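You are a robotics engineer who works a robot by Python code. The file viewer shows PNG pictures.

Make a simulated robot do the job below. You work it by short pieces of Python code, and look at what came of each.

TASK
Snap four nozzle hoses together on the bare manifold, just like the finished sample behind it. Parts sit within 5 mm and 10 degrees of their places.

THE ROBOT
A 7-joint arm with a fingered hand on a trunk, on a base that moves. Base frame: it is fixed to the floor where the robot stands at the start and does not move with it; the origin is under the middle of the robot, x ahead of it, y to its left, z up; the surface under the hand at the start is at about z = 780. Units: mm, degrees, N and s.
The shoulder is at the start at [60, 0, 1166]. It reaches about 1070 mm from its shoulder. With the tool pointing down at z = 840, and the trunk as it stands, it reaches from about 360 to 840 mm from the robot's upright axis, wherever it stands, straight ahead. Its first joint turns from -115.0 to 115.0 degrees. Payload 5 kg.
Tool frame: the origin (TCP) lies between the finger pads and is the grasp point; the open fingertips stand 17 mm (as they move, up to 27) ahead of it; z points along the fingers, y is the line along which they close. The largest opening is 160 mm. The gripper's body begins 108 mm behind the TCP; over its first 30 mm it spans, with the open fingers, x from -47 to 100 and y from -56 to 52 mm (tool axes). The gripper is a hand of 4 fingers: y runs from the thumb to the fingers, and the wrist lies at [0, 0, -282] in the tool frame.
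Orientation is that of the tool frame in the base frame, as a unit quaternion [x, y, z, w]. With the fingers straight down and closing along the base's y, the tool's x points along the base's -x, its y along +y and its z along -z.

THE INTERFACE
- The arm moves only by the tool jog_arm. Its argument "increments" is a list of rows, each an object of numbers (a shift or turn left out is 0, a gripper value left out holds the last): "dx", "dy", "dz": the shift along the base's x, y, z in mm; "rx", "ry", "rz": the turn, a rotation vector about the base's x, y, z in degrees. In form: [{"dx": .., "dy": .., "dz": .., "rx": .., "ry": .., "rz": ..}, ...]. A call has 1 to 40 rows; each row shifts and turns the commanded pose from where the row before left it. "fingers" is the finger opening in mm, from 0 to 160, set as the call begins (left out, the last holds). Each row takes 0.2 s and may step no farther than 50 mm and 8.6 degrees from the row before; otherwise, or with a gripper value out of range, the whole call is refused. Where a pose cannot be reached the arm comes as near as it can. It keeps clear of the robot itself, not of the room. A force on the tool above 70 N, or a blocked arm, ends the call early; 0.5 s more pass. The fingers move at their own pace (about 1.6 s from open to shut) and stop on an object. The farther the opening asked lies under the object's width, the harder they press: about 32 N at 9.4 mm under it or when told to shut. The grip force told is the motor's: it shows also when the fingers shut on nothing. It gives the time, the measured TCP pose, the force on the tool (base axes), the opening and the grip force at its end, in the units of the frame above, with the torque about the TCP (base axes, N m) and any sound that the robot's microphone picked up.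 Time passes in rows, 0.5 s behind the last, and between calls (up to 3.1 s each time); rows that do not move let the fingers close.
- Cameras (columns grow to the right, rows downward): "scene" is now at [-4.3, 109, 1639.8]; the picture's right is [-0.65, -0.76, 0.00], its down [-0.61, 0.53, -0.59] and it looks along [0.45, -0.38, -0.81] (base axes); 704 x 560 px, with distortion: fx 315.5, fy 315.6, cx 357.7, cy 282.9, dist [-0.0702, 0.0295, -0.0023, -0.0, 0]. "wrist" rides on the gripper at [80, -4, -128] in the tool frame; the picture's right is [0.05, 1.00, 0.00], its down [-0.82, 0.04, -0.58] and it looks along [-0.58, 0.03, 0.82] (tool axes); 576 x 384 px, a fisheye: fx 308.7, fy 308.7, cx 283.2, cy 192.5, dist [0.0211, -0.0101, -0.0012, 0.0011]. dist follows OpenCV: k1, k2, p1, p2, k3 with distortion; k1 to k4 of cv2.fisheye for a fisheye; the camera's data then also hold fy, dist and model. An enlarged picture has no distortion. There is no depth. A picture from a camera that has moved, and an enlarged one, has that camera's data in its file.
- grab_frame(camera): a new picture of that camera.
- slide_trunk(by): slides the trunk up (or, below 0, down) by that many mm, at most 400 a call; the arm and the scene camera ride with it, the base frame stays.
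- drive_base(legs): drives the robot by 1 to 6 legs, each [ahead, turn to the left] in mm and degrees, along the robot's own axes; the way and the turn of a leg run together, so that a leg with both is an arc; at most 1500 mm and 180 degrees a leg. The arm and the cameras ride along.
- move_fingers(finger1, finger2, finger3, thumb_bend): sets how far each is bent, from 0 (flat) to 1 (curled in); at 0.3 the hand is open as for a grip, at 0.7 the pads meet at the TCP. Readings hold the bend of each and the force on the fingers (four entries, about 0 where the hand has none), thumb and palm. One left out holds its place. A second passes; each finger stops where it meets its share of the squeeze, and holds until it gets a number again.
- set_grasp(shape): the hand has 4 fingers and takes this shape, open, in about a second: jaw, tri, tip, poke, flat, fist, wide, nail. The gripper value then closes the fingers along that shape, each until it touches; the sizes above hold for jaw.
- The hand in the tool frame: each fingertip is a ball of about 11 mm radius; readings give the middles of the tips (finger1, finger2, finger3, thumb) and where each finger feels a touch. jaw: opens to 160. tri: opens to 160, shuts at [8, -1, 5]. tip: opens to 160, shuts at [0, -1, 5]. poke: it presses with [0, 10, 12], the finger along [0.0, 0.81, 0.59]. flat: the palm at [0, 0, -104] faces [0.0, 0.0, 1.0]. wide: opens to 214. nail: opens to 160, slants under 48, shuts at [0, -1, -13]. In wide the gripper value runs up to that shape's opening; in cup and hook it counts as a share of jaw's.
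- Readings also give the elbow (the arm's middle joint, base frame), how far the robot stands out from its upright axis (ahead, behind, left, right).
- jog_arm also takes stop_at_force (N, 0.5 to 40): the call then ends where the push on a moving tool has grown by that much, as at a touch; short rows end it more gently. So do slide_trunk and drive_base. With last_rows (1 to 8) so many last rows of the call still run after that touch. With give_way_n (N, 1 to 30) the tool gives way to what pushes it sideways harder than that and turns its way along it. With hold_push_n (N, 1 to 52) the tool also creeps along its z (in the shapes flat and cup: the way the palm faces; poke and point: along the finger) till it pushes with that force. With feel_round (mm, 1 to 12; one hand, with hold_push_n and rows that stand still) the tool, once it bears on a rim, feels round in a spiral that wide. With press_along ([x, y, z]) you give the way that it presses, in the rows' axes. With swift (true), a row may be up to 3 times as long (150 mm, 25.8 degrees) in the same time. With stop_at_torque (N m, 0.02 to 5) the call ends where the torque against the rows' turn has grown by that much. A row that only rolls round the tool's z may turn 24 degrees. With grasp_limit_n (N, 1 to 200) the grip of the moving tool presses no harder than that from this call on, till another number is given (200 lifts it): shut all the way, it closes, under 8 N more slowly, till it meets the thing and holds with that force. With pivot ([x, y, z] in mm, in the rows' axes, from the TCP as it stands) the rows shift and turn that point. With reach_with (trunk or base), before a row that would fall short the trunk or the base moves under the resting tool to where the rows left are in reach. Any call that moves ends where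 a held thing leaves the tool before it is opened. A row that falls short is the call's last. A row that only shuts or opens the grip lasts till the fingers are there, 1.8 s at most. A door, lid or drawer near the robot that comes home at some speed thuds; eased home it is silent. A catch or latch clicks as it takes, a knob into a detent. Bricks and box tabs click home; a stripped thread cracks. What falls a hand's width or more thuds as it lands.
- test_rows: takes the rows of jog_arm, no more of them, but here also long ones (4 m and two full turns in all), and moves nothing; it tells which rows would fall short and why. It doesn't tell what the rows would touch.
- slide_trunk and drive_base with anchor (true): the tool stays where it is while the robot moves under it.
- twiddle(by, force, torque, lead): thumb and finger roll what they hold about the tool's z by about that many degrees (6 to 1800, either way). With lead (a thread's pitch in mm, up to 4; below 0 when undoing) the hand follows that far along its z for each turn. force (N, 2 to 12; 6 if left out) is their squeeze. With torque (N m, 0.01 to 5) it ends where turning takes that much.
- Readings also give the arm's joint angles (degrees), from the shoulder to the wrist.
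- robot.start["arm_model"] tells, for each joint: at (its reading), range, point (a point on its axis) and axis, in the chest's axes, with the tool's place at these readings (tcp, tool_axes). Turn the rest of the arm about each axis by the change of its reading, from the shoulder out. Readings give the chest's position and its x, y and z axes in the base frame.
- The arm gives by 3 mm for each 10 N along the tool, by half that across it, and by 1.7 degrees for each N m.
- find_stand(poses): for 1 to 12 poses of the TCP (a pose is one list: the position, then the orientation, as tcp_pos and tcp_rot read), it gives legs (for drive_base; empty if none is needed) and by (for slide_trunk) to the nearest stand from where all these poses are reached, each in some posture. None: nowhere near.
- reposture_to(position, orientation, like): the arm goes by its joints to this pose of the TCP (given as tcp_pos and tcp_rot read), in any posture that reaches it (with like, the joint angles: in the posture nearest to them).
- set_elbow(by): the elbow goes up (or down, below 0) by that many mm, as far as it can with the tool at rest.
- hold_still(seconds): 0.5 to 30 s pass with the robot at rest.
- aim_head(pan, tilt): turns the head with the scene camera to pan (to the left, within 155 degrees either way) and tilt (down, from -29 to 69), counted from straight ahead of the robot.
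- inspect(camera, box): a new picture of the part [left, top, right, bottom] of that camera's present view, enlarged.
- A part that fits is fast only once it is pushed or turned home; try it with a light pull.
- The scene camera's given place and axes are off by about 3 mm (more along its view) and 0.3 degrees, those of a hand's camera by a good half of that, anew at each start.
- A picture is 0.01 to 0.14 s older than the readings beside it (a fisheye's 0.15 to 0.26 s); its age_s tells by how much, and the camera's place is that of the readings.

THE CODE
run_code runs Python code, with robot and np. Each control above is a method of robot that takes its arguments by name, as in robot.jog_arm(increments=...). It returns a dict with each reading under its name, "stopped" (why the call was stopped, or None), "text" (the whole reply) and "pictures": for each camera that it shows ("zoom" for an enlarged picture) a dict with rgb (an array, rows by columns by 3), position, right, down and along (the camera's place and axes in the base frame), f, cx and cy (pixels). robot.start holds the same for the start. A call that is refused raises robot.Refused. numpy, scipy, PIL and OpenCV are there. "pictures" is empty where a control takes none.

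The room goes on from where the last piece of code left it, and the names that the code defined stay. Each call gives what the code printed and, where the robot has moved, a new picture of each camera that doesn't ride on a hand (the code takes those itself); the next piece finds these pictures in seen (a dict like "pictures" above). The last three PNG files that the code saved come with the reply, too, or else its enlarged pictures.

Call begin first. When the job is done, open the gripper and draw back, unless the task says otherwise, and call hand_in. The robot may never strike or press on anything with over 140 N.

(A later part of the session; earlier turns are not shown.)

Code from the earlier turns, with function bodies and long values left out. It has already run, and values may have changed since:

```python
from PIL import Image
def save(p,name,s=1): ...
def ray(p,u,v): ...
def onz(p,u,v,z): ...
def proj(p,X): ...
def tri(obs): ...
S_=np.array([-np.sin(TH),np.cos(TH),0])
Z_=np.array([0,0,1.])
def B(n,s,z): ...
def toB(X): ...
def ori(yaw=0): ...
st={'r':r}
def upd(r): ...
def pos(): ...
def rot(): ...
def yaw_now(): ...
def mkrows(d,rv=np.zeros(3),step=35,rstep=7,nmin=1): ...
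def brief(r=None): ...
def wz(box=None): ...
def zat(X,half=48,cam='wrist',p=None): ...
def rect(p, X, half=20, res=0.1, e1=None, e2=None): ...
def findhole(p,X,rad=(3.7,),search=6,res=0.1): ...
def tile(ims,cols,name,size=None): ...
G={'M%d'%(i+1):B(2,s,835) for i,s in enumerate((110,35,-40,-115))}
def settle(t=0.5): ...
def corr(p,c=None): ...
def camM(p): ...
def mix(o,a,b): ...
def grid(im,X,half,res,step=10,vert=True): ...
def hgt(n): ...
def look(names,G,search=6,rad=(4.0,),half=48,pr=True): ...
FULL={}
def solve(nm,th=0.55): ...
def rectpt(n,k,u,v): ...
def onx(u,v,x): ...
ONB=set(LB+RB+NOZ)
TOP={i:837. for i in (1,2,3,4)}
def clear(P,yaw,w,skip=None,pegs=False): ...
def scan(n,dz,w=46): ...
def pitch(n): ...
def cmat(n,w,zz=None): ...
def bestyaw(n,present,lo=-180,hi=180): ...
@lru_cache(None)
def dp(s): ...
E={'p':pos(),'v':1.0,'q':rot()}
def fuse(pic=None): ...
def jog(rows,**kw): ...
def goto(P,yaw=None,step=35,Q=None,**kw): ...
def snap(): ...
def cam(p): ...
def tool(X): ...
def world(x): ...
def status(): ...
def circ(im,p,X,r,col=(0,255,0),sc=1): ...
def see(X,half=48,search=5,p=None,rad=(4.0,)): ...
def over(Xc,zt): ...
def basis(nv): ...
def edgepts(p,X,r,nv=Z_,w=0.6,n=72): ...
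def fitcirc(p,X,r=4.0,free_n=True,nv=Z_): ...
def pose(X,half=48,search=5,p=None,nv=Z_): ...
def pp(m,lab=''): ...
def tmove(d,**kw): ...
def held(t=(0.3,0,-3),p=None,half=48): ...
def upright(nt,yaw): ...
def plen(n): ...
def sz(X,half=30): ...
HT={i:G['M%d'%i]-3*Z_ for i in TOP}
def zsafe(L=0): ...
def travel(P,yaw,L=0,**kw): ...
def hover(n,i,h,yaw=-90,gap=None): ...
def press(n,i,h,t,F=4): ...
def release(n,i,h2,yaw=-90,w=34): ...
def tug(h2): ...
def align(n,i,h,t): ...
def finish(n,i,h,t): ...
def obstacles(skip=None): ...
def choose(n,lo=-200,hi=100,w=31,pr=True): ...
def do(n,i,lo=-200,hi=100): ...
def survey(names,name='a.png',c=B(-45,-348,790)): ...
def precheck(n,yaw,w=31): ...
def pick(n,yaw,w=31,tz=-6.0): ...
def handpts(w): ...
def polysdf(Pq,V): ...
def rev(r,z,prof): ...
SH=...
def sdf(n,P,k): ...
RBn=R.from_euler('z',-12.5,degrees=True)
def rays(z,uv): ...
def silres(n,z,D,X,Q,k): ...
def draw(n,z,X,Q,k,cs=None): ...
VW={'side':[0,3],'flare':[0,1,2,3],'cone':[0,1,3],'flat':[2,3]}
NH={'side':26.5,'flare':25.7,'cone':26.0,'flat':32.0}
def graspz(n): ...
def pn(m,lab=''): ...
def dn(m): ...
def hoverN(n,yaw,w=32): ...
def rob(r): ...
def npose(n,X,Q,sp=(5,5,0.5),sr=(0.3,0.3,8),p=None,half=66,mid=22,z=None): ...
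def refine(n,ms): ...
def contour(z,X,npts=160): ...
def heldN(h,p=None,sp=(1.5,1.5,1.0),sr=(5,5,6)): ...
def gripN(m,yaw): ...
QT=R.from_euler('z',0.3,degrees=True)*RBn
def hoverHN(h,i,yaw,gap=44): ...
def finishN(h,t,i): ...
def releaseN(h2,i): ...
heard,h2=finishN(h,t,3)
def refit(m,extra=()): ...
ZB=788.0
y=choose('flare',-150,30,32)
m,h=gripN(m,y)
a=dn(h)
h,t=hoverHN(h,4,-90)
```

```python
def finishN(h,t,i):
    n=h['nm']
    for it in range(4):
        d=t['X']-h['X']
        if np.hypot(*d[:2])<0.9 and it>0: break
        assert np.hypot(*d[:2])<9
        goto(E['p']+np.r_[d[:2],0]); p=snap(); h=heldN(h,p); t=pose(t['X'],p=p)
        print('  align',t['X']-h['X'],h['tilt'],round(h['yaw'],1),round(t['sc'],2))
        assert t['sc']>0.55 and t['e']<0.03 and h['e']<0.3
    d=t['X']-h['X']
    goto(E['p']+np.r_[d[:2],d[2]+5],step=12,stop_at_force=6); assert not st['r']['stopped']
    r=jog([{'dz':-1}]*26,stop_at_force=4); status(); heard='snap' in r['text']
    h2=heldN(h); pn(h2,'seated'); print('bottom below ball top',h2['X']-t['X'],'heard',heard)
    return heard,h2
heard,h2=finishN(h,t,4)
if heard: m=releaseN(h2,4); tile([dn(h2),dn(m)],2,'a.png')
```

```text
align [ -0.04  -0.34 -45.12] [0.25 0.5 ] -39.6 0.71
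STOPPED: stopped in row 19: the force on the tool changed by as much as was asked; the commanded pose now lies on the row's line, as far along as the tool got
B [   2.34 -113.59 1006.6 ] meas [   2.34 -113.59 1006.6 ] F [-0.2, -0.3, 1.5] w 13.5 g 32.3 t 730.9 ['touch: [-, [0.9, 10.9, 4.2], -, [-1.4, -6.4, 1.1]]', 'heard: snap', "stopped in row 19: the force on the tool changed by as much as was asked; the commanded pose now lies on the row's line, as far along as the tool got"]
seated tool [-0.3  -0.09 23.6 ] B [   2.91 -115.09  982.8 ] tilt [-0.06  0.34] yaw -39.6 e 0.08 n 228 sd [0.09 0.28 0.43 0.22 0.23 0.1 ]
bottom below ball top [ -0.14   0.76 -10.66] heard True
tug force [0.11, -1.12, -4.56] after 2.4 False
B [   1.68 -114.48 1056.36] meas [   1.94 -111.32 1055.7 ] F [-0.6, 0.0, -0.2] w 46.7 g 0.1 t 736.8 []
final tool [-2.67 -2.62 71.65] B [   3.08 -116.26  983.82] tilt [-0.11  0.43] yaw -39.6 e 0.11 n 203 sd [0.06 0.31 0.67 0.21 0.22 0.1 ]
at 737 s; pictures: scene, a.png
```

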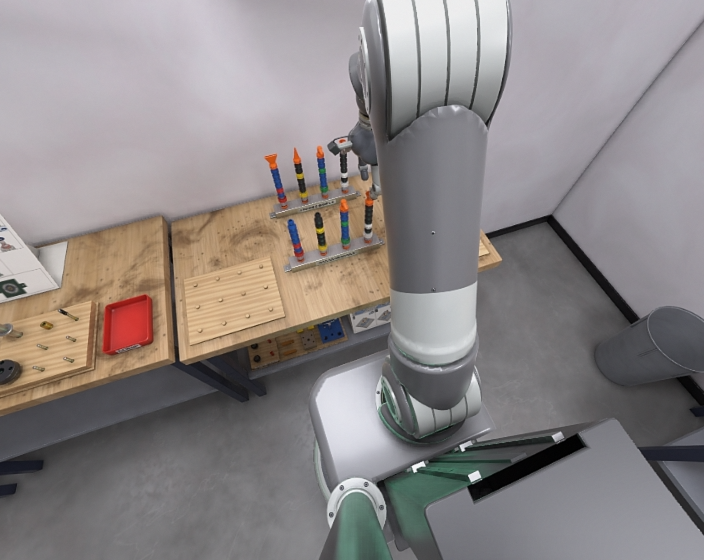

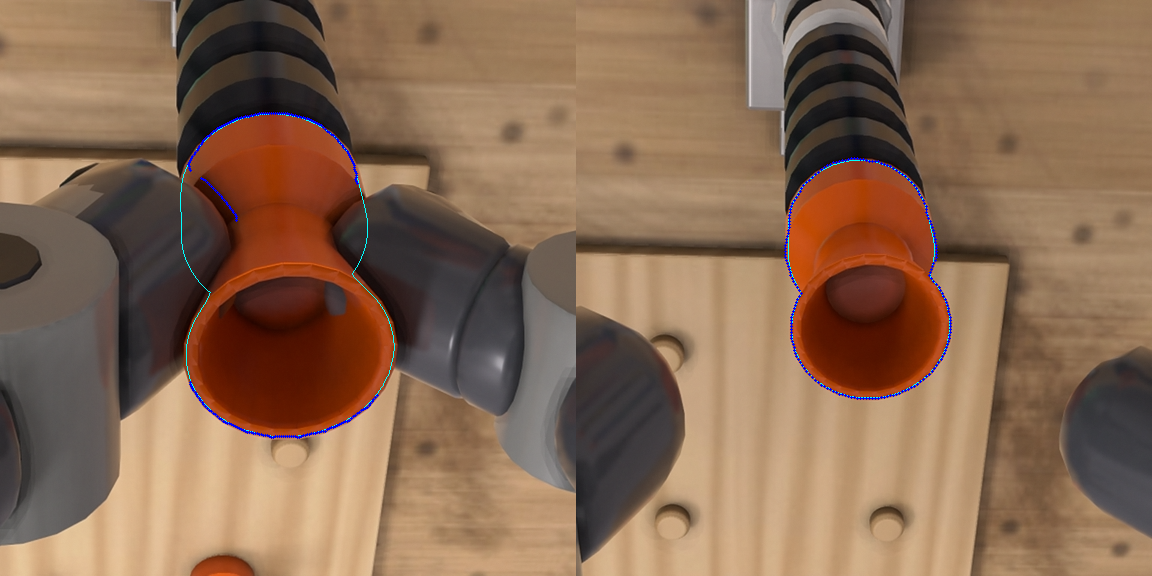

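```python
y=choose('cone',-170,10,32)
m=hoverN('cone',y); m=refit(m); Image.fromarray(dn(m)).save('a.png')
for yy in (-120,-90,-65,-55): print(yy,clear(HT[2]+14*Z_,yy,44,2))
```

```text
cone [(49.199999999999996, -55, (99, None), (10, 'peg')), (49.199999999999996, -60, (98, 'flat'), (8, 'peg')), (49.1, -50, (99, None), (11, 'peg'))]
clear (99, None) (10, 'peg')
high tool [ -1.1   -2.92 131.18] B [  13.83 -377.47  787.94] tilt [-0.06  0.06] yaw 0.0 e 0.20 n 205 sd [0.09 0.15 0.45 0.18 0.18 0.1 ]
hover tool [ 0.65  0.48 73.9 ] B [  14.33 -376.68  788.27] tilt [-0.    0.02] yaw -0.0 e 0.18 n 182 sd [0.11 0.18 0.43 0.18 0.17 0.1 ]
shape [11.79  9.16  7.37 15.94  1.7  50.07] [-0.   -0.06  0.1   0.53 -0.04  0.02 -0.1  -0.06  0.03 -0.05 -0.05 -0.   -0.19]
refit tool [ 0.78  0.6  73.7 ] B [  14.35 -376.5   788.47] tilt [ 0.04 -0.05] yaw 0.0 e 0.21 n 183 sd [0.11 0.18 0.43 0.19 0.18 0.1 ]
free tool [ 1.23  0.58 72.41] B [  14.07 -376.14  789.76] tilt [-0.13  0.1 ] yaw 0.0 e 0.17 n 183 sd [0.17 0.31 0.77 0.26 0.24 0.1 ]
-120 (33, 'H3')
-90 (55, 'H3')
-65 (40, 'H3')
-55 (32, 'H3')
at 744 s; pictures: scene, a.png
```

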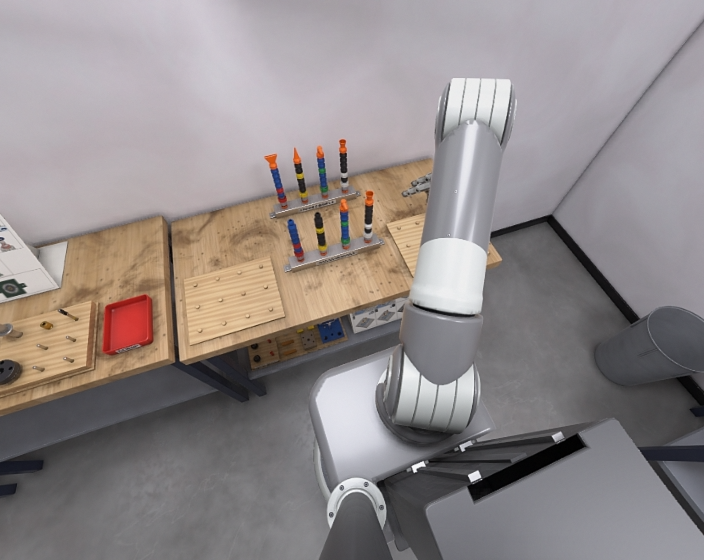

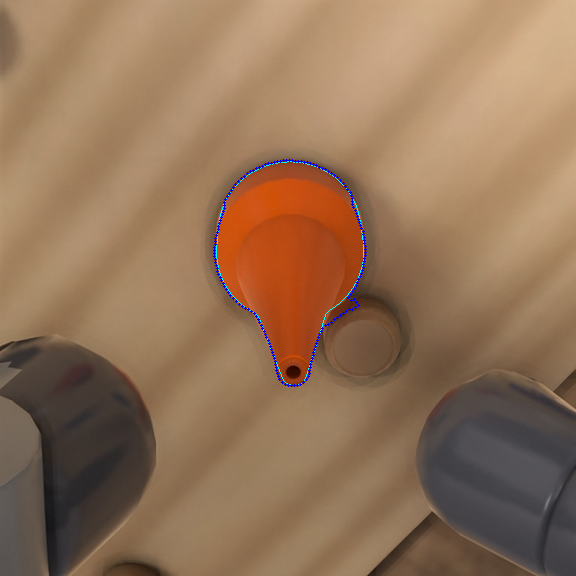

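```python
def downN(m,yaw):
    n=m['nm']; tg=np.array([0,-0.5,NH[n]])
    goto(m['X']-E['q'].apply(tg),yaw,step=8,stop_at_force=5); assert not st['r']['stopped']
    for it in range(4):
        m=npose(n,np.r_[m['X'][:2],ZB],m['Q']); pn(m,'down'); d=m['t']-tg
        assert m['e']<0.45 and np.linalg.norm(d)<5
        if abs(d[0])<0.6 and abs(d[1])<0.7 and abs(d[2])<0.9: break
        tmove(d*0.8)
    return m
NH['cone']=26.5
m=downN(m,y)
jog([{}]*6,fingers=0,grasp_limit_n=6); status(); jog([{}]*4,fingers=0,grasp_limit_n=200); status()
h=heldN(m,sp=(2,3,1.5)); pn(h,'gripped')
jog([{'dz':2}]*3); h=heldN(h); pn(h,'lifted'); settle(2.5); h=heldN(h); pn(h,'later'); status()
Image.fromarray(dn(h)).save('a.png')
```

```text
down tool [ 0.83 -2.96 25.67] B [  12.97 -377.33  788.37] tilt [ 0.12 -0.13] yaw 0.0 e 0.45 n 186 sd [0.11 0.22 0.41 0.21 0.19 0.1 ]
down tool [-0.49  0.4  25.88] B [  14.26 -376.99  788.4 ] tilt [ 0.18 -0.21] yaw 0.0 e 0.35 n 177 sd [0.12 0.22 0.4  0.21 0.19 0.1 ]
down tool [-0.18  0.31 26.37] B [  14.82 -376.49  788.28] tilt [ 0.2  -0.25] yaw 0.0 e 0.32 n 174 sd [0.12 0.22 0.41 0.2  0.18 0.1 ]
down tool [-0.51 -0.15 26.27] B [  14.77 -376.83  788.22] tilt [ 0.27 -0.26] yaw 0.0 e 0.37 n 182 sd [0.12 0.22 0.41 0.2  0.18 0.1 ]
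B [  14.78 -376.35  814.48] meas [  14.17 -376.25  815.  ] F [0.7, -0.1, -0.7] w 11.7 g 6.2 t 751.5 ['touch: [-, [0.8, 7.6, 7.7], -, [-1.2, -8.3, 6.0]]']
B [  14.78 -376.35  814.48] meas [  14.17 -376.25  815.  ] F [-0.1, 0.1, 0.1] w 10.7 g 32.5 t 752.5 ['touch: [-, [1.0, 8.3, 7.6], -, [-1.0, -7.1, 6.1]]']
gripped tool [-0.8  -1.63 26.33] B [  13.44 -378.04  788.09] tilt [4.68 1.82] yaw 0.1 e 0.13 n 223 sd [0.19 0.35 0.7  0.24 0.23 0.1 ]
lifted tool [-0.81 -1.66 26.35] B [  13.4  -378.02  793.91] tilt [4.59 1.89] yaw 0.2 e 0.13 n 223 sd [0.16 0.29 0.6  0.22 0.21 0.1 ]
later tool [-0.78 -1.62 26.47] B [  13.41 -377.98  793.78] tilt [4.49 1.72] yaw 0.2 e 0.12 n 224 sd [0.16 0.29 0.59 0.22 0.21 0.1 ]
B [  14.41 -376.4   820.25] meas [  15.04 -375.55  820.6 ] F [0.3, 0.6, 0.1] w 10.0 g 31.8 t 757.4 ['touch: [-, [1.5, 8.1, 7.1], -, [-1.3, -6.9, 6.0]]']
at 757 s; pictures: scene, a.png
```

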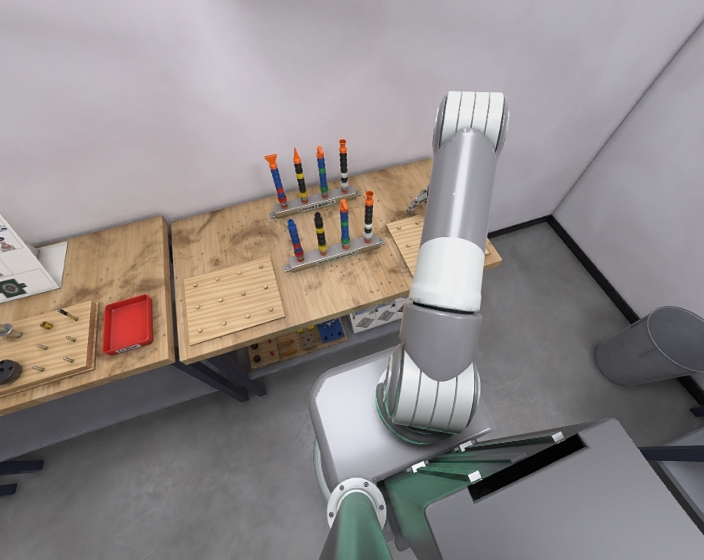

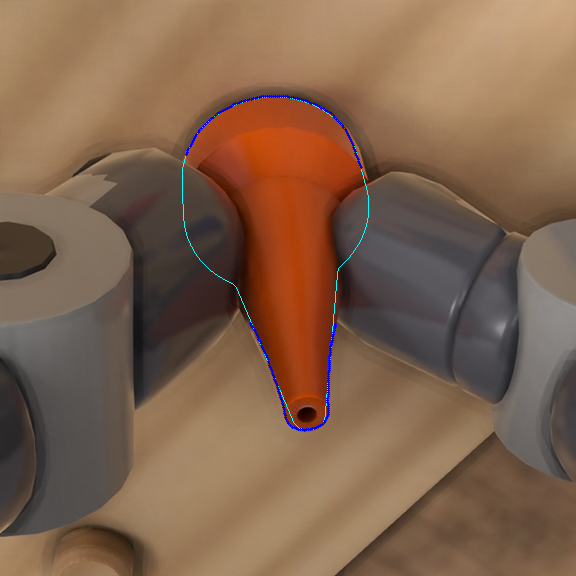

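```python
ONB.discard('cone'); jog([{'dz':8}]*4)
h,t=hoverHN(h,2,-68); status()
tile([dn(h),t['z']['rgb']],2,'a.png')
```

```text
place clear (43, 'H1')
held tool [-0.83 -1.58 26.37] B [   1.71   35.66 1038.5 ] tilt [1.61 0.55] yaw -12.6 e 0.17 n 218 sd [0.16 0.34 0.63 0.24 0.25 0.1 ]
held tool [-0.82 -1.55 26.3 ] B [   2.06   33.8  1036.18] tilt [-0.24  0.41] yaw -13.1 e 0.18 n 218 sd [0.17 0.35 0.63 0.25 0.26 0.1 ]
target tool [ 0.09 -5.2  68.59] B [  2.95  34.16 993.74] tilt [-0.14  0.22] sc 0.73 e 0.006
B [   0.34   34.62 1062.47] meas [   0.2    33.74 1061.6 ] F [-0.2, 0.1, -0.6] w 8.8 g 32.0 t 765.2 ['touch: [-, [-1.1, 9.0, 9.1], -, [-1.4, -6.6, 5.8]]']
at 765 s; pictures: scene, a.png
```

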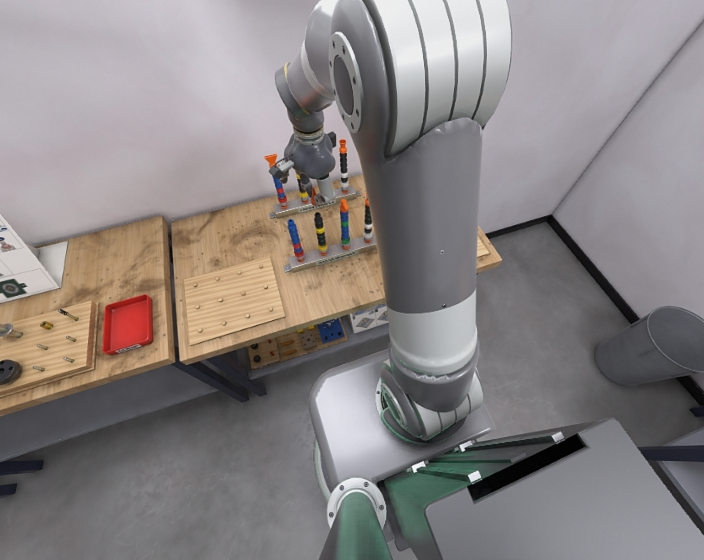

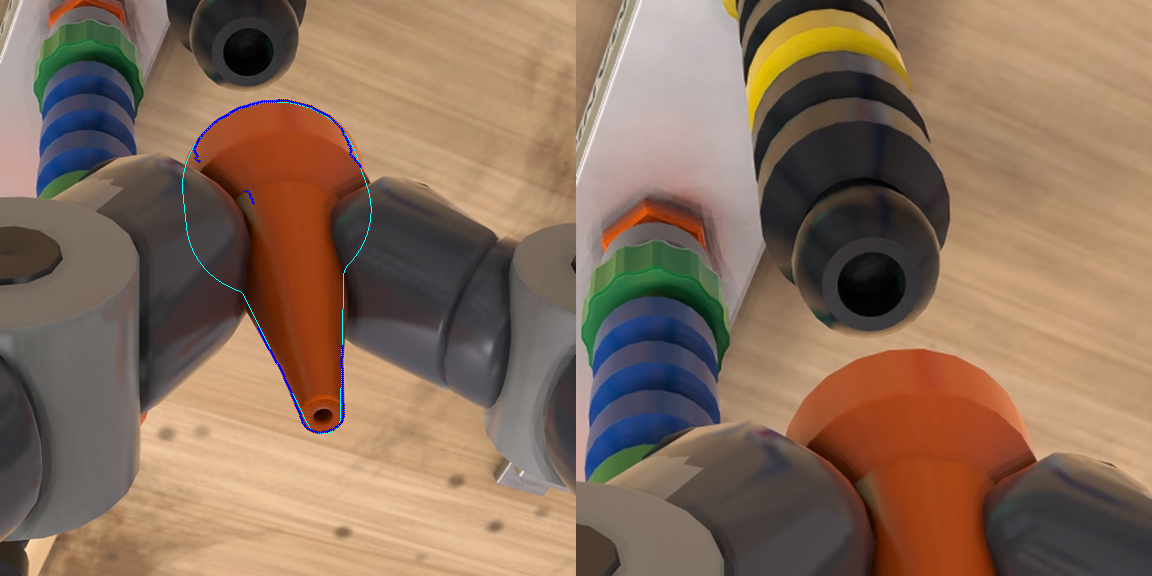

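```python
heard,h2=finishN(h,t,2)
if heard: m=releaseN(h2,2); tile([dn(h2),dn(m)],2,'a.png')
```

```text
align [  0.04  -0.34 -42.9 ] [-0.15  0.42] -13.0 0.71
STOPPED: stopped in row 19: the force on the tool changed by as much as was asked; the commanded pose now lies on the row's line, as far along as the tool got
B [   1.6    33.44 1006.5 ] meas [   1.6    33.44 1006.5 ] F [0.1, -0.3, 3.0] w 9.6 g 32.6 t 772.8 ['touch: [-, [-0.3, 9.2, 8.0], -, [-0.9, -7.4, 5.4]]', 'heard: snap', "stopped in row 19: the force on the tool changed by as much as was asked; the commanded pose now lies on the row's line, as far along as the tool got"]
seated tool [-0.46 -1.79 26.18] B [  3.18  33.34 980.25] tilt [ 0.98 -0.51] yaw -13.1 e 0.18 n 221 sd [0.17 0.34 0.61 0.24 0.25 0.1 ]
bottom below ball top [  0.32  -0.54 -12.9 ] heard True
tug force [-0.38, 0.32, -4.81] after 2.4 False
B [   1.9    33.8  1056.45] meas [   2.07   33.64 1058.  ] F [-0.3, 0.2, -0.2] w 45.3 g 0.0 t 778.5 []
final tool [ 1.16 -6.28 76.07] B [  3.38  33.65 981.43] tilt [0.24 0.07] yaw -13.1 e 0.17 n 181 sd [0.15 0.32 0.72 0.23 0.25 0.1 ]
at 779 s; pictures: scene, a.png
```

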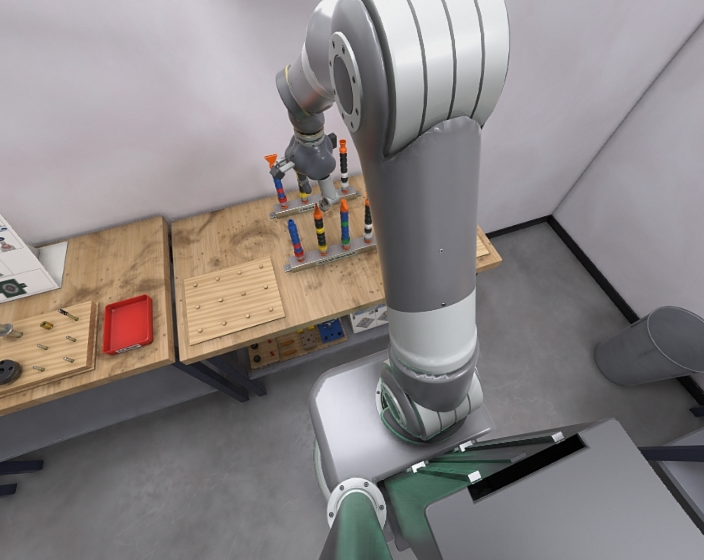

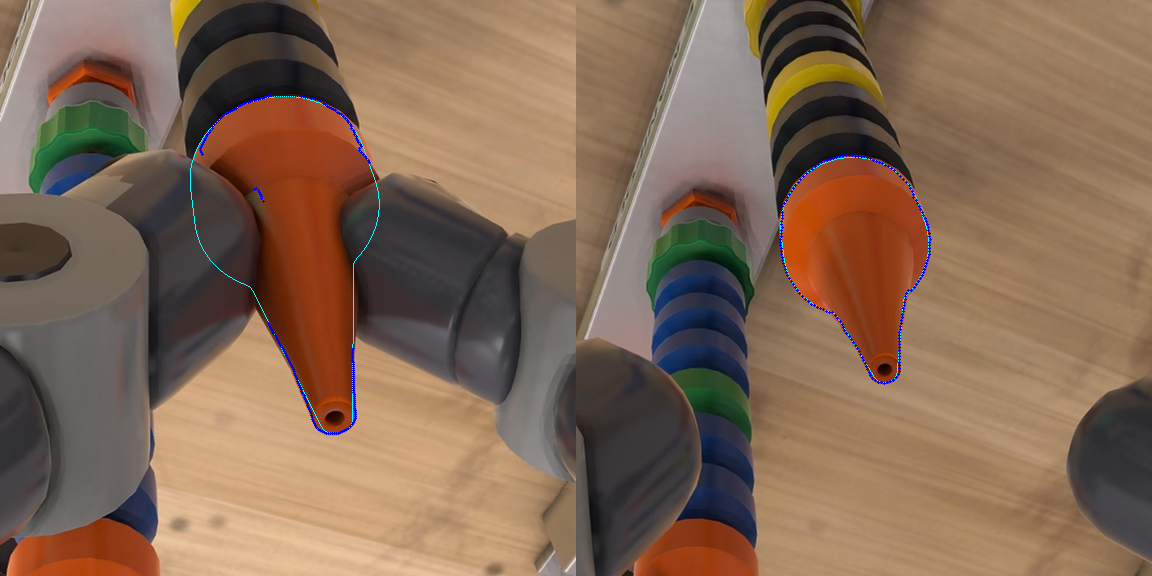

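```python
y=-90
m=hoverN('flat',y,30); m=refit(m); Image.fromarray(dn(m)).save('a.png')
```

```text
clear (99, None) (17, 'peg')
high tool [  0.06   0.07 129.52] B [-125.46 -314.64  787.98] tilt [0.27 0.05] yaw -0.5 e 0.16 n 186 sd [0.08 0.18 0.45 0.19 0.2  0.55]
hover tool [ 0.63  1.2  64.94] B [-125.6  -313.81  788.22] tilt [ 0.25 -0.02] yaw -0.1 e 0.13 n 192 sd [0.07 0.21 0.41 0.21 0.17 0.48]
shape [11.81  9.38  7.49 16.37  6.84 19.62  3.59  3.73 41.06] [ 0.24  0.04  0.15  0.51 -0.15  0.03 -0.31 -0.09  0.06 -0.02]
refit tool [ 0.63  1.09 64.88] B [-125.71 -313.81  788.28] tilt [ 0.17 -0.05] yaw -0.1 e 0.11 n 191 sd [0.07 0.21 0.41 0.21 0.17 0.46]
free tool [ 0.86  1.08 64.35] B [-125.72 -313.59  788.82] tilt [ 0.1  -0.03] yaw 0.1 e 0.10 n 191 sd [0.07 0.32 0.66 0.29 0.21 0.48]
at 786 s; pictures: scene, a.png
```

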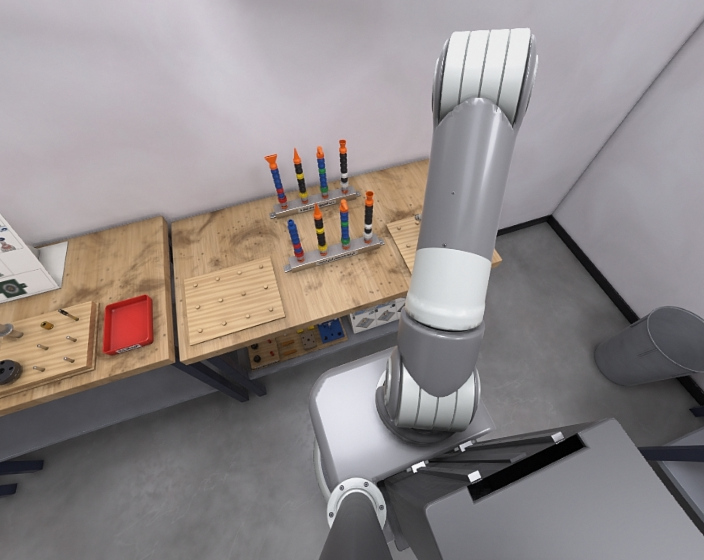

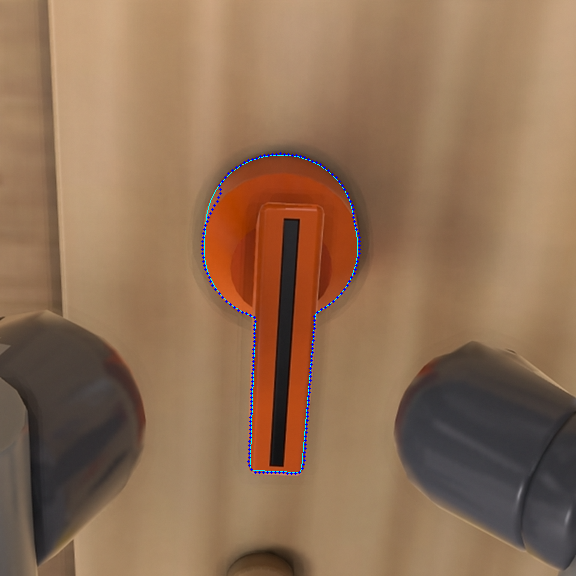

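```python
m=downN(m,y)
jog([{}]*7,fingers=0,grasp_limit_n=6); status(); jog([{}]*4,fingers=0,grasp_limit_n=200); status()
h=heldN(m,sp=(2,3,1.5)); pn(h,'gripped')
jog([{'dz':2}]*5); h=heldN(h); pn(h,'lifted'); settle(1.5); h=heldN(h); pn(h,'later'); status()
Image.fromarray(dn(h)).save('a.png')
```

```text
down tool [-0.54 -1.95 31.28] B [-126.55 -314.08  788.59] tilt [ 0.12 -0.13] yaw -0.3 e 0.17 n 188 sd [0.07 0.24 0.37 0.22 0.16 0.41]
down tool [-0.71 -1.05 32.05] B [-126.46 -314.55  788.39] tilt [ 0.11 -0.18] yaw -0.2 e 0.13 n 187 sd [0.07 0.23 0.38 0.21 0.16 0.39]
down tool [-0.72 -1.02 32.01] B [-126.54 -314.89  788.39] tilt [ 0.1  -0.23] yaw -0.2 e 0.12 n 187 sd [0.07 0.24 0.38 0.21 0.16 0.4 ]
down tool [ 0.38 -0.73 31.67] B [-126.65 -314.48  788.26] tilt [ 0.15 -0.25] yaw -0.2 e 0.11 n 187 sd [0.06 0.23 0.38 0.2  0.16 0.39]
B [-125.86 -314.85  819.93] meas [-125.6  -315.46  818.7 ] F [0.4, 0.1, 0.5] w 3.3 g 6.0 t 794.2 ['touch: [-, [0.4, 3.6, 6.1], -, [0.5, -4.9, 4.9]]']
B [-125.86 -314.85  819.93] meas [-125.62 -315.36  818.7 ] F [-0.8, 0.2, 0.0] w 3.3 g 31.9 t 795.5 ['touch: [-, [0.8, 3.1, 6.2], -, [0.0, -5.7, 4.7]]']
gripped tool [ 0.19 -3.66 30.74] B [-129.52 -314.75  788.86] tilt [ 5.71 -1.15] yaw 1.3 e 0.14 n 184 sd [0.1  0.26 0.48 0.23 0.28 0.72]
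lifted tool [ 0.18 -3.61 31.26] B [-129.39 -313.91  798.77] tilt [ 5.7  -2.03] yaw 1.4 e 0.22 n 199 sd [0.1  0.26 0.48 0.23 0.27 0.71]
later tool [ 0.2  -3.62 31.25] B [-129.39 -313.89  798.77] tilt [ 5.68 -1.96] yaw 1.3 e 0.26 n 200 sd [0.1  0.27 0.48 0.25 0.28 0.72]
B [-125.72 -314.03  830.02] meas [-125.73 -313.03  830.5 ] F [-0.5, -0.1, -0.5] w 3.3 g 31.7 t 799.7 ['touch: [-, [0.2, 2.7, 5.7], -, [0.1, -4.9, 3.6]]']
at 800 s; pictures: scene, a.png
```

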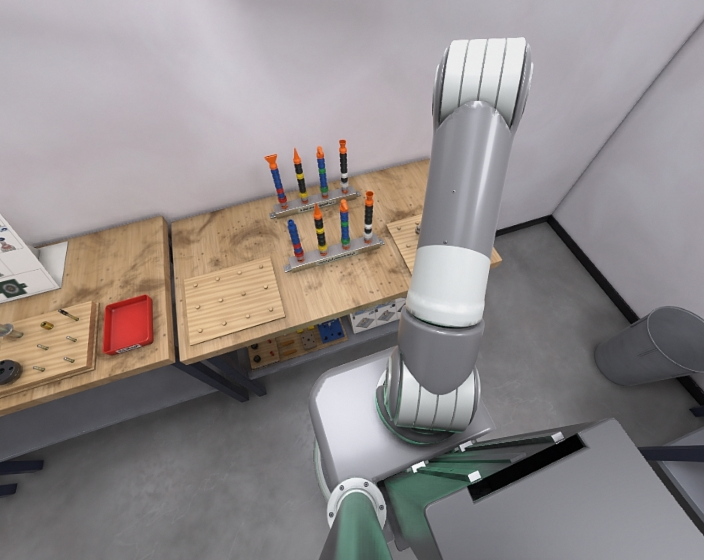

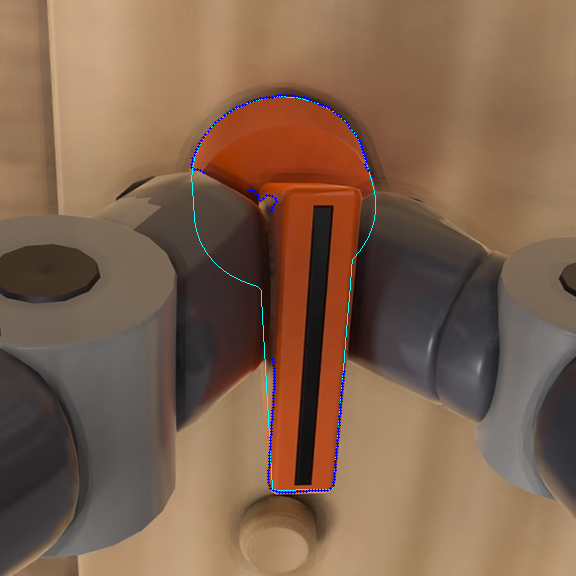

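```python
ONB.discard('flat'); jog([{'dz':8}]*4); h=heldN(h); pn(h,'held'); h_keep=h
T=HT[1].copy(); Q=QT*h['Qt'].inv(); P=T+47*Z_-Q.apply(h['t'])
print('clear',clear(T-11*Z_-Q.apply(h['t']),-90,44,1))
travel(P,-90,35); goto(P,Q=Q,step=25)
p=snap(); h=heldN(h,p); pn(h,'held'); t=pose(T,p=p); pp(t,'target'); status()
tile([dn(h),t['z']['rgb']],2,'a.png')
```

```text
held tool [-0.25 -3.76 31.68] B [-129.31 -314.06  830.82] tilt [ 5.79 -1.72] yaw 1.3 e 0.27 n 199 sd [0.1  0.26 0.49 0.24 0.28 0.73]
clear (57, 'H2')
held tool [-0.39 -4.05 31.94] B [   1.75  110.39 1041.14] tilt [ 0.71 -1.47] yaw -0.1 e 4.03 n 212 sd [0.12 0.31 0.52 0.26 0.34 0.95]
target tool [-0.69 -9.02 80.03] B [  1.77 108.42 992.82] tilt [0.09 0.59] sc 0.76 e 0.010
B [   2.48  111.88 1073.29] meas [   3.67  112.36 1072.4 ] F [0.7, 0.3, -0.3] w 3.3 g 32.2 t 807.2 ['touch: [-, [0.9, 3.2, 5.2], -, [0.2, -4.4, 4.3]]']
at 807 s; pictures: scene, a.png
```

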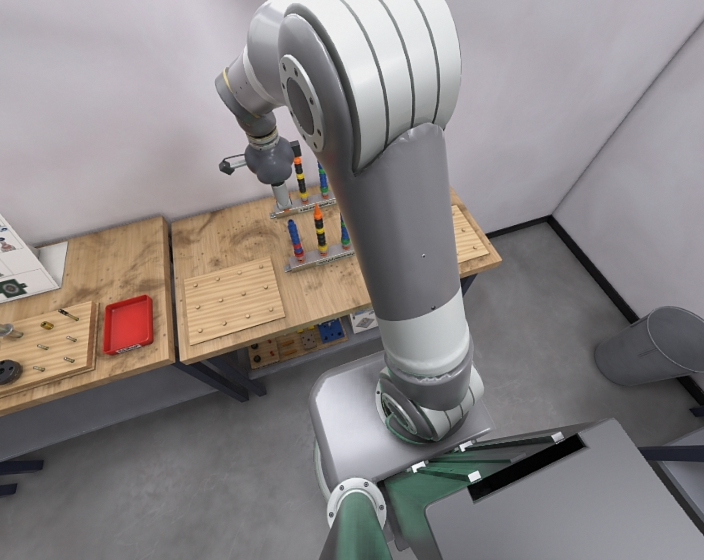

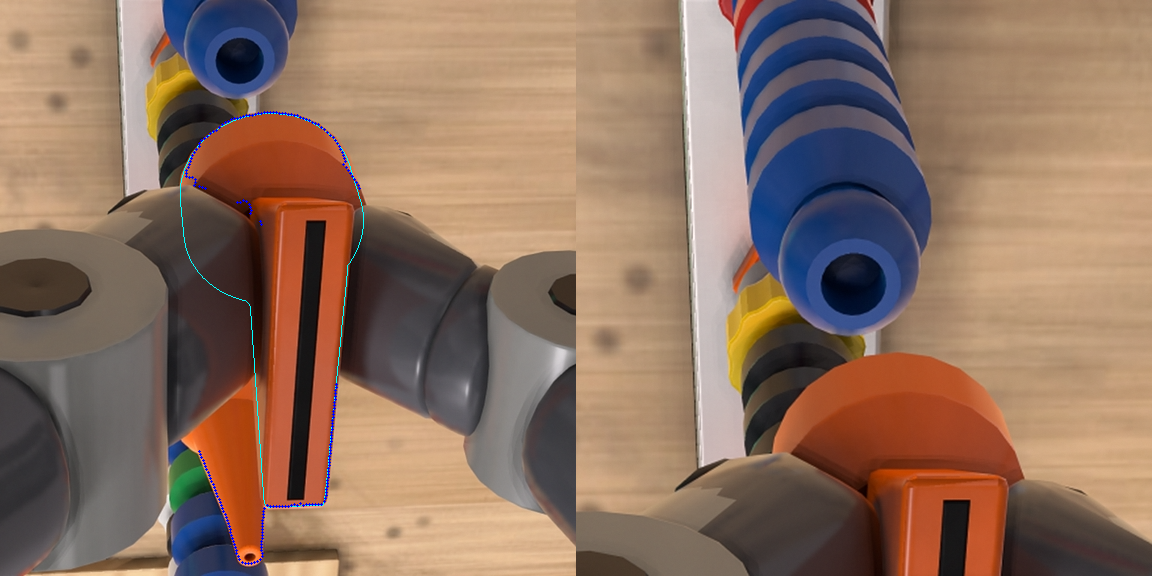

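```python
_heldN=heldN
def heldN(h,p=None,sp=(1.0,1.0,0.7),sr=(3,3,3)):
    m=_heldN(h,p,sp,sr); m['e']=np.percentile(abs(silres(m['nm'],m['z'],rays(m['z'],m['cs']),m['X'],m['Q'],SH[m['nm']])),35); return m
Q=QT*h['Qt'].inv(); goto(t['X']+47*Z_-Q.apply(h['t']),Q=Q)
p=snap(); h=heldN(h,p); pn(h,'held'); t=pose(T,p=p); pp(t,'target')
heard,h2=finishN(h,t,1)
if heard: m=releaseN(h2,1); tile([dn(h2),dn(m)],2,'a.png')
```

```text
held tool [-0.43 -4.05 32.15] B [   1.6   108.53 1039.39] tilt [ 0.07 -0.61] yaw 0.1 e 0.08 n 164 sd [0.11 0.28 0.45 0.25 0.31 0.93]
target tool [ 2.46 -8.6  78.13] B [  2.42 108.81 993.1 ] tilt [-0.07  0.76] sc 0.76 e 0.005
  align [ -0.15   0.71 -45.94] [ 0.17 -1.3 ] -0.0 0.75
STOPPED: stopped in row 20: the force on the tool changed by as much as was asked; the commanded pose now lies on the row's line, as far along as the tool got
B [   3.66  111.02 1013.8 ] meas [   3.66  111.02 1013.8 ] F [0.6, -0.6, 3.1] w 3.5 g 31.2 t 815.6 ['touch: [-, [0.4, 2.3, 4.6], -, [0.8, -4.3, 4.3]]', 'heard: snap', "stopped in row 20: the force on the tool changed by as much as was asked; the commanded pose now lies on the row's line, as far along as the tool got"]
seated tool [ 0.57 -4.2  31.81] B [  2.26 109.81 981.03] tilt [ 0.43 -2.13] yaw 0.5 e 0.06 n 209 sd [0.11 0.27 0.4  0.24 0.32 0.74]
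bottom below ball top [  0.35   0.78 -12.23] heard True
tug force [0.19, -0.03, -4.63] after 2.4 False
B [   2.77  110.97 1063.09] meas [   3.01  110.26 1063.5 ] F [-0.1, -0.5, 0.6] w 45.1 g 0.0 t 821.4 []
final tool [ 2.71 -9.72 81.62] B [  2.43 108.5  981.29] tilt [ 0.29 -0.87] yaw 0.5 e 0.28 n 184 sd [0.07 0.38 0.75 0.29 0.2  0.5 ]
at 822 s; pictures: scene, a.png
```

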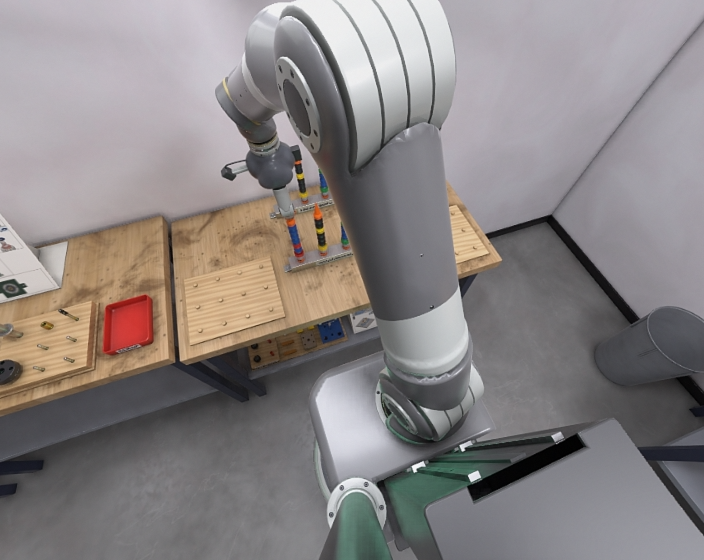

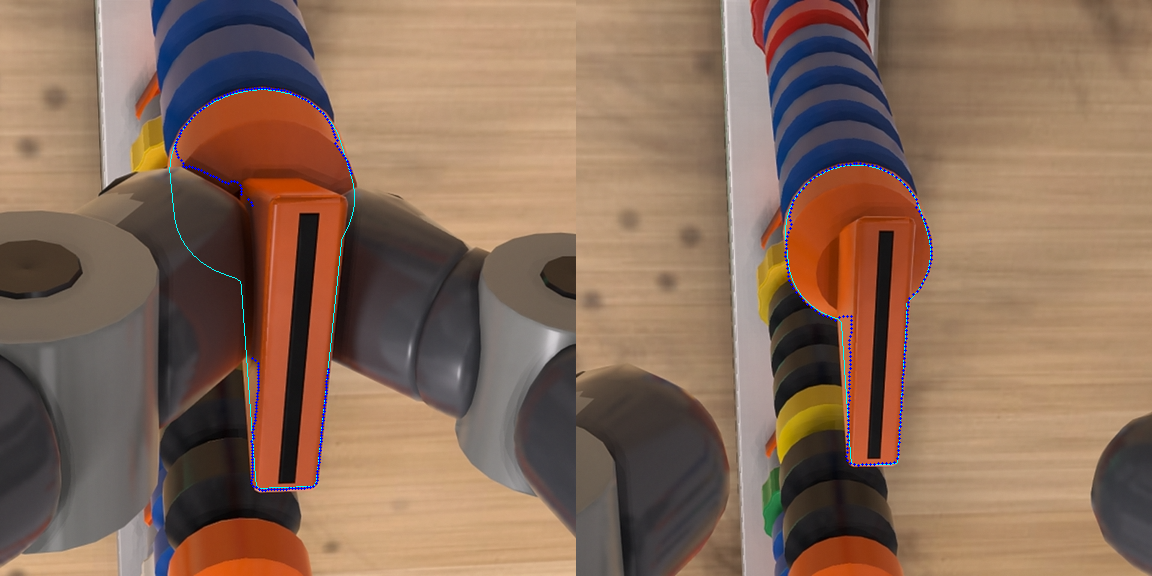

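```python
goto(np.r_[E['p'][:2],1130]); goto(B(-130,0,1150),0,step=30); upd(robot.set_grasp(shape='jaw')); goto(B(-150,0,1120),0,fingers=160)
settle(3); p=snap(); status(); save(p,'b.png',2)
zf=cam(zat(B(2,0,930),half=130,p=p)); zs_=cam(zat(B(244,0,930),half=100,p=p))
X=B(2.7,-3.3,930); A=grid(rect(zf,X,(150,135),0.4,-S_,-Z_),X,(150,135),0.4)
X=B(244.8,-1.5,930); A2=grid(rect(zs_,X,(150,135),0.4,-S_,-Z_),X,(150,135),0.4)
tile([A,A2],2,'a.png')
for i,n in ((1,'flat'),(2,'cone'),(3,'side'),(4,'flare')):
    X=np.r_[G['M%d'%i][:2],981.5]; mm=npose(n,X,QT,sp=(3,3,1),sr=(3,3,8),p=p,half=50); pn(mm,n); print('   from ball axis',toB(mm['X'])-toB(X))
zz=robot.inspect(camera='scene',box=[250,130,400,280])['pictures']['zoom']; save(zz,'c.png')
```

```text
B [-148.44   -0.6  1120.44] meas [-148.     -1.88 1120.  ] F [-0.1, 0.4, -0.2] w 159.7 g 0.1 t 830.7 []
flat tool [-151.83  112.8   138.24] B [  3.32 111.57 981.62] tilt [0.22 0.01] yaw -0.1 e 0.08 n 206 sd [0.62 0.17 0.61 0.17 0.2  0.36]
   from ball axis [1.62 2.27 0.12]
cone tool [-152.27   37.09  137.67] B [  3.43  35.86 982.17] tilt [0.34 0.08] yaw 0.3 e 0.17 n 180 sd [0.66 0.06 0.72 0.17 0.29 0.1 ]
   from ball axis [1.03 1.26 0.67]
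side tool [-154.77  -38.36  139.28] B [  5.6  -39.6  980.53] tilt [ 2.22 -0.47] yaw 0.3 e 0.27 n 230 sd [0.61 0.24 0.72 0.34 0.33 7.99]
   from ball axis [ 2.5   0.3  -0.97]
flare tool [-154.38 -113.54  137.93] B [   4.9  -114.78  981.87] tilt [-0.09  0.01] yaw 0.3 e 0.14 n 166 sd [0.53 0.41 0.64 0.2  0.23 0.1 ]
   from ball axis [ 1.   -0.18  0.37]
at 831 s; pictures: scene, b.png, a.png, c.png
```

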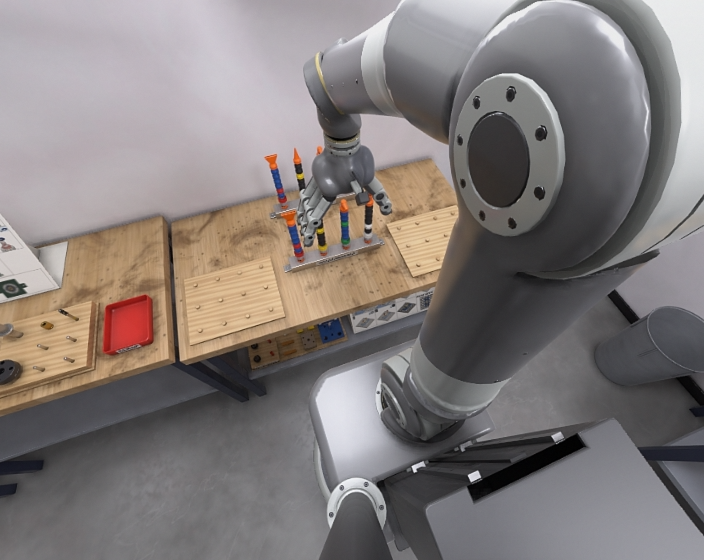

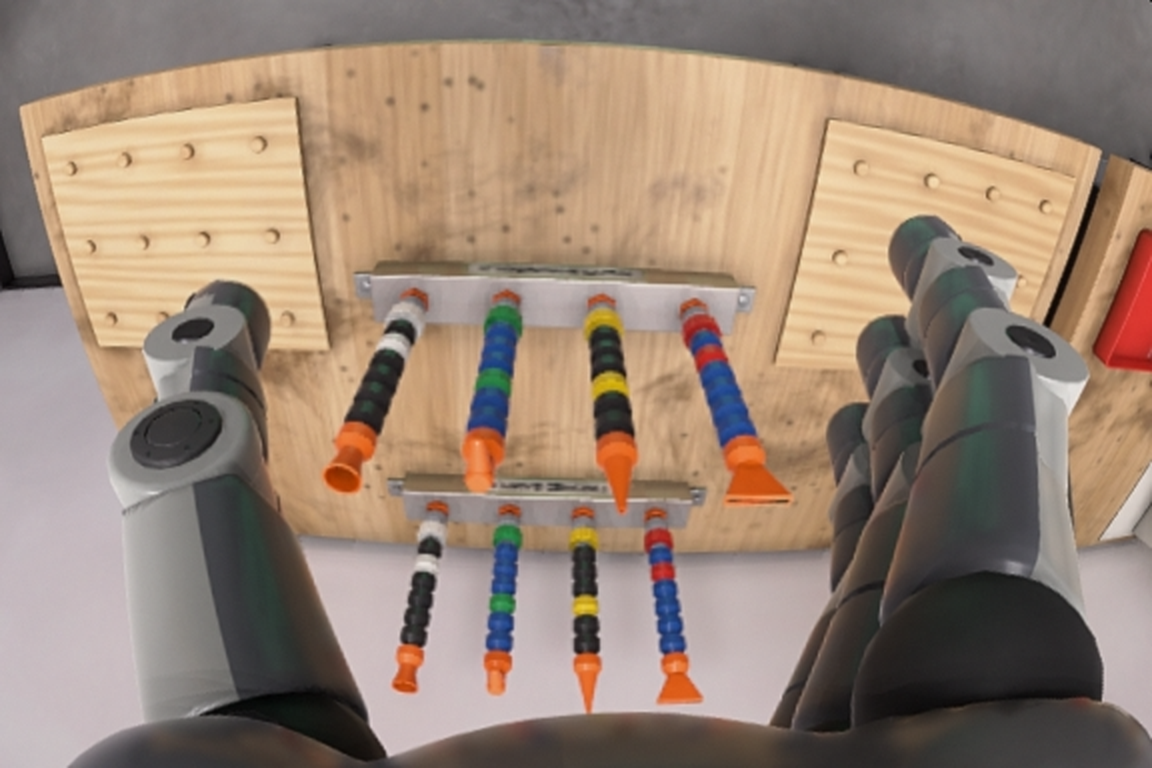

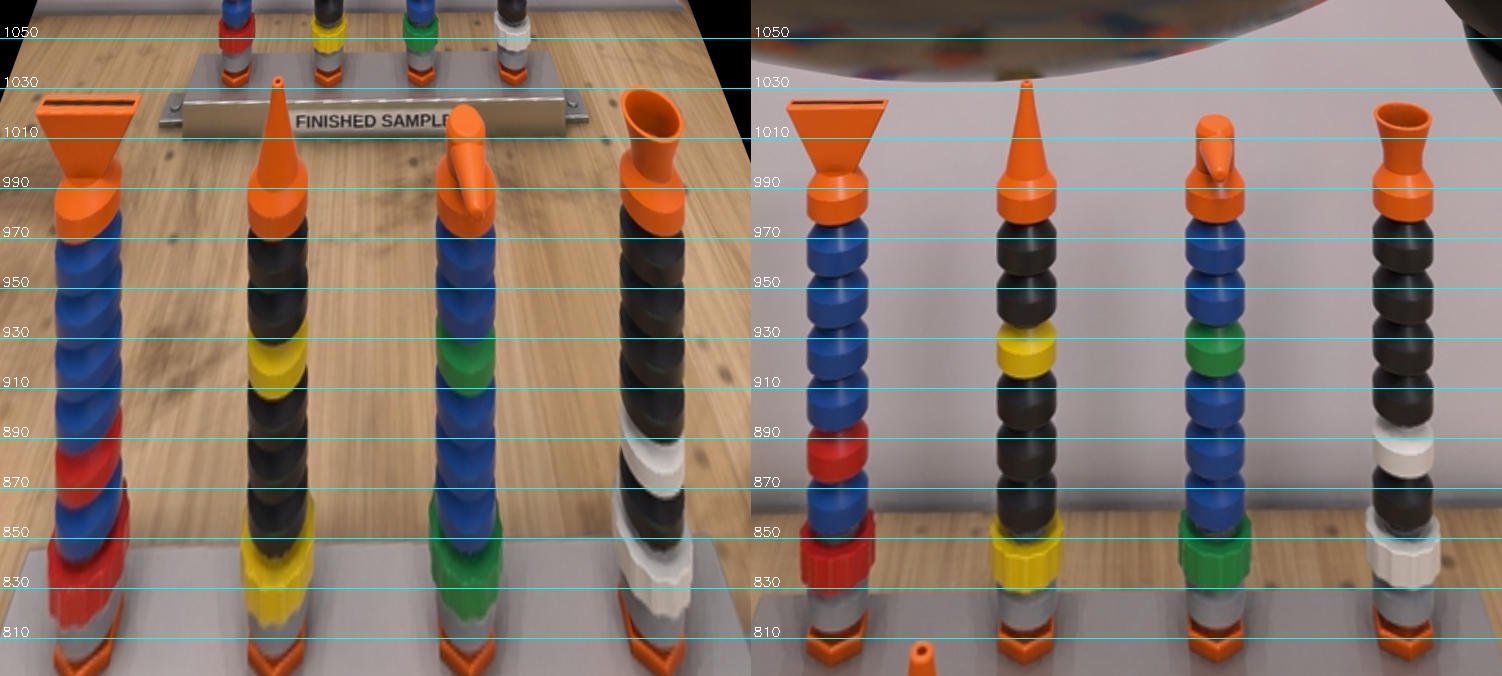

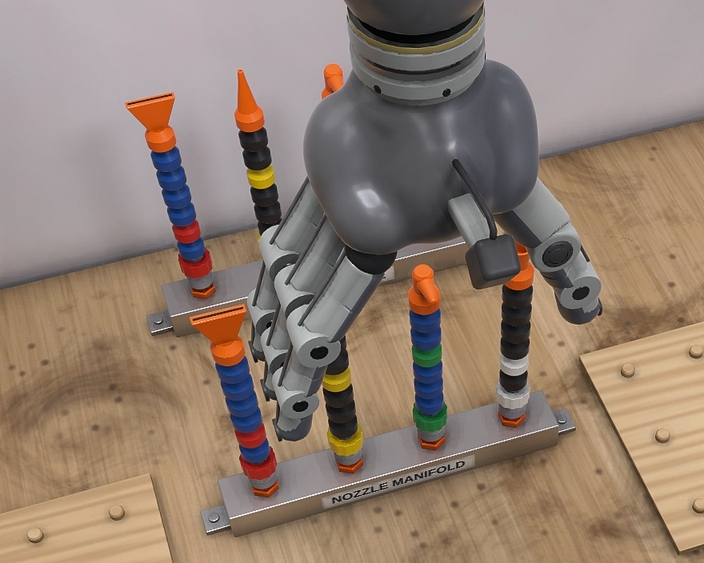

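```python
goto(B(-140,-300,1170),-20,step=30); settle(2); status()
zz=robot.inspect(camera='scene',box=[250,130,400,280])['pictures']['zoom']; save(zz,'a.png')
```

```text
B [-140. -300. 1170.] meas [-139.59 -299.92 1171.  ] F [0.0, -0.5, -0.2] w 159.7 g 0.1 t 835.5 []
at 835 s; pictures: scene, a.png
```

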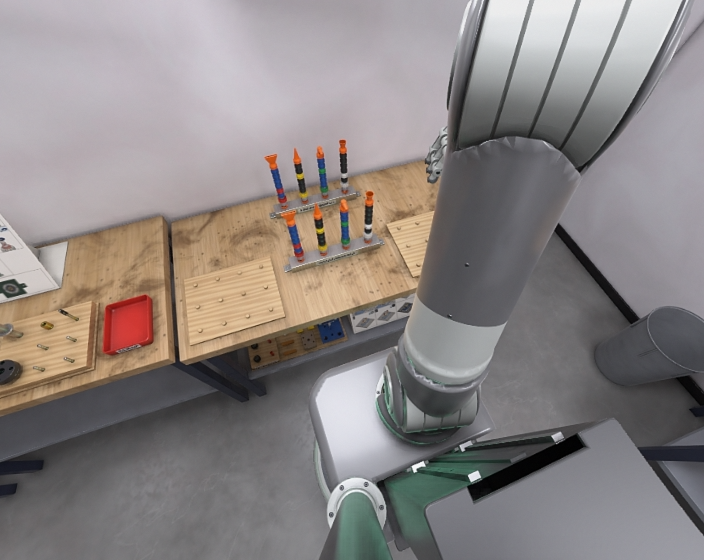

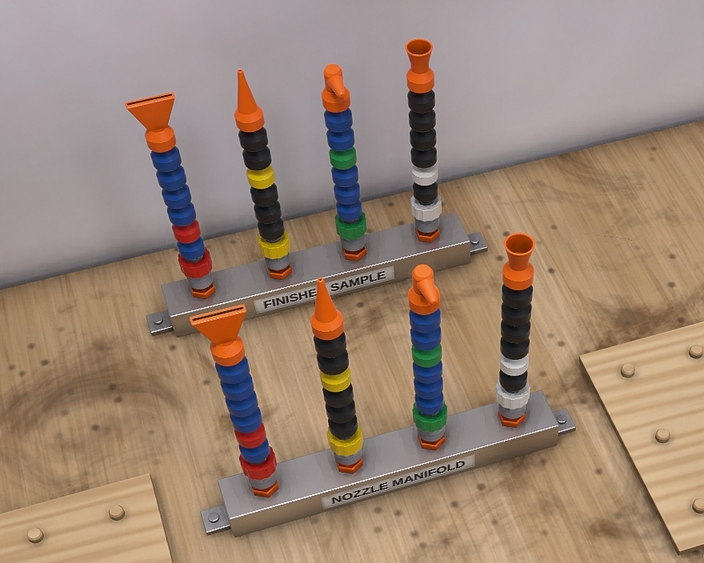

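Request:
hand_in()

```text
Handed in.
```

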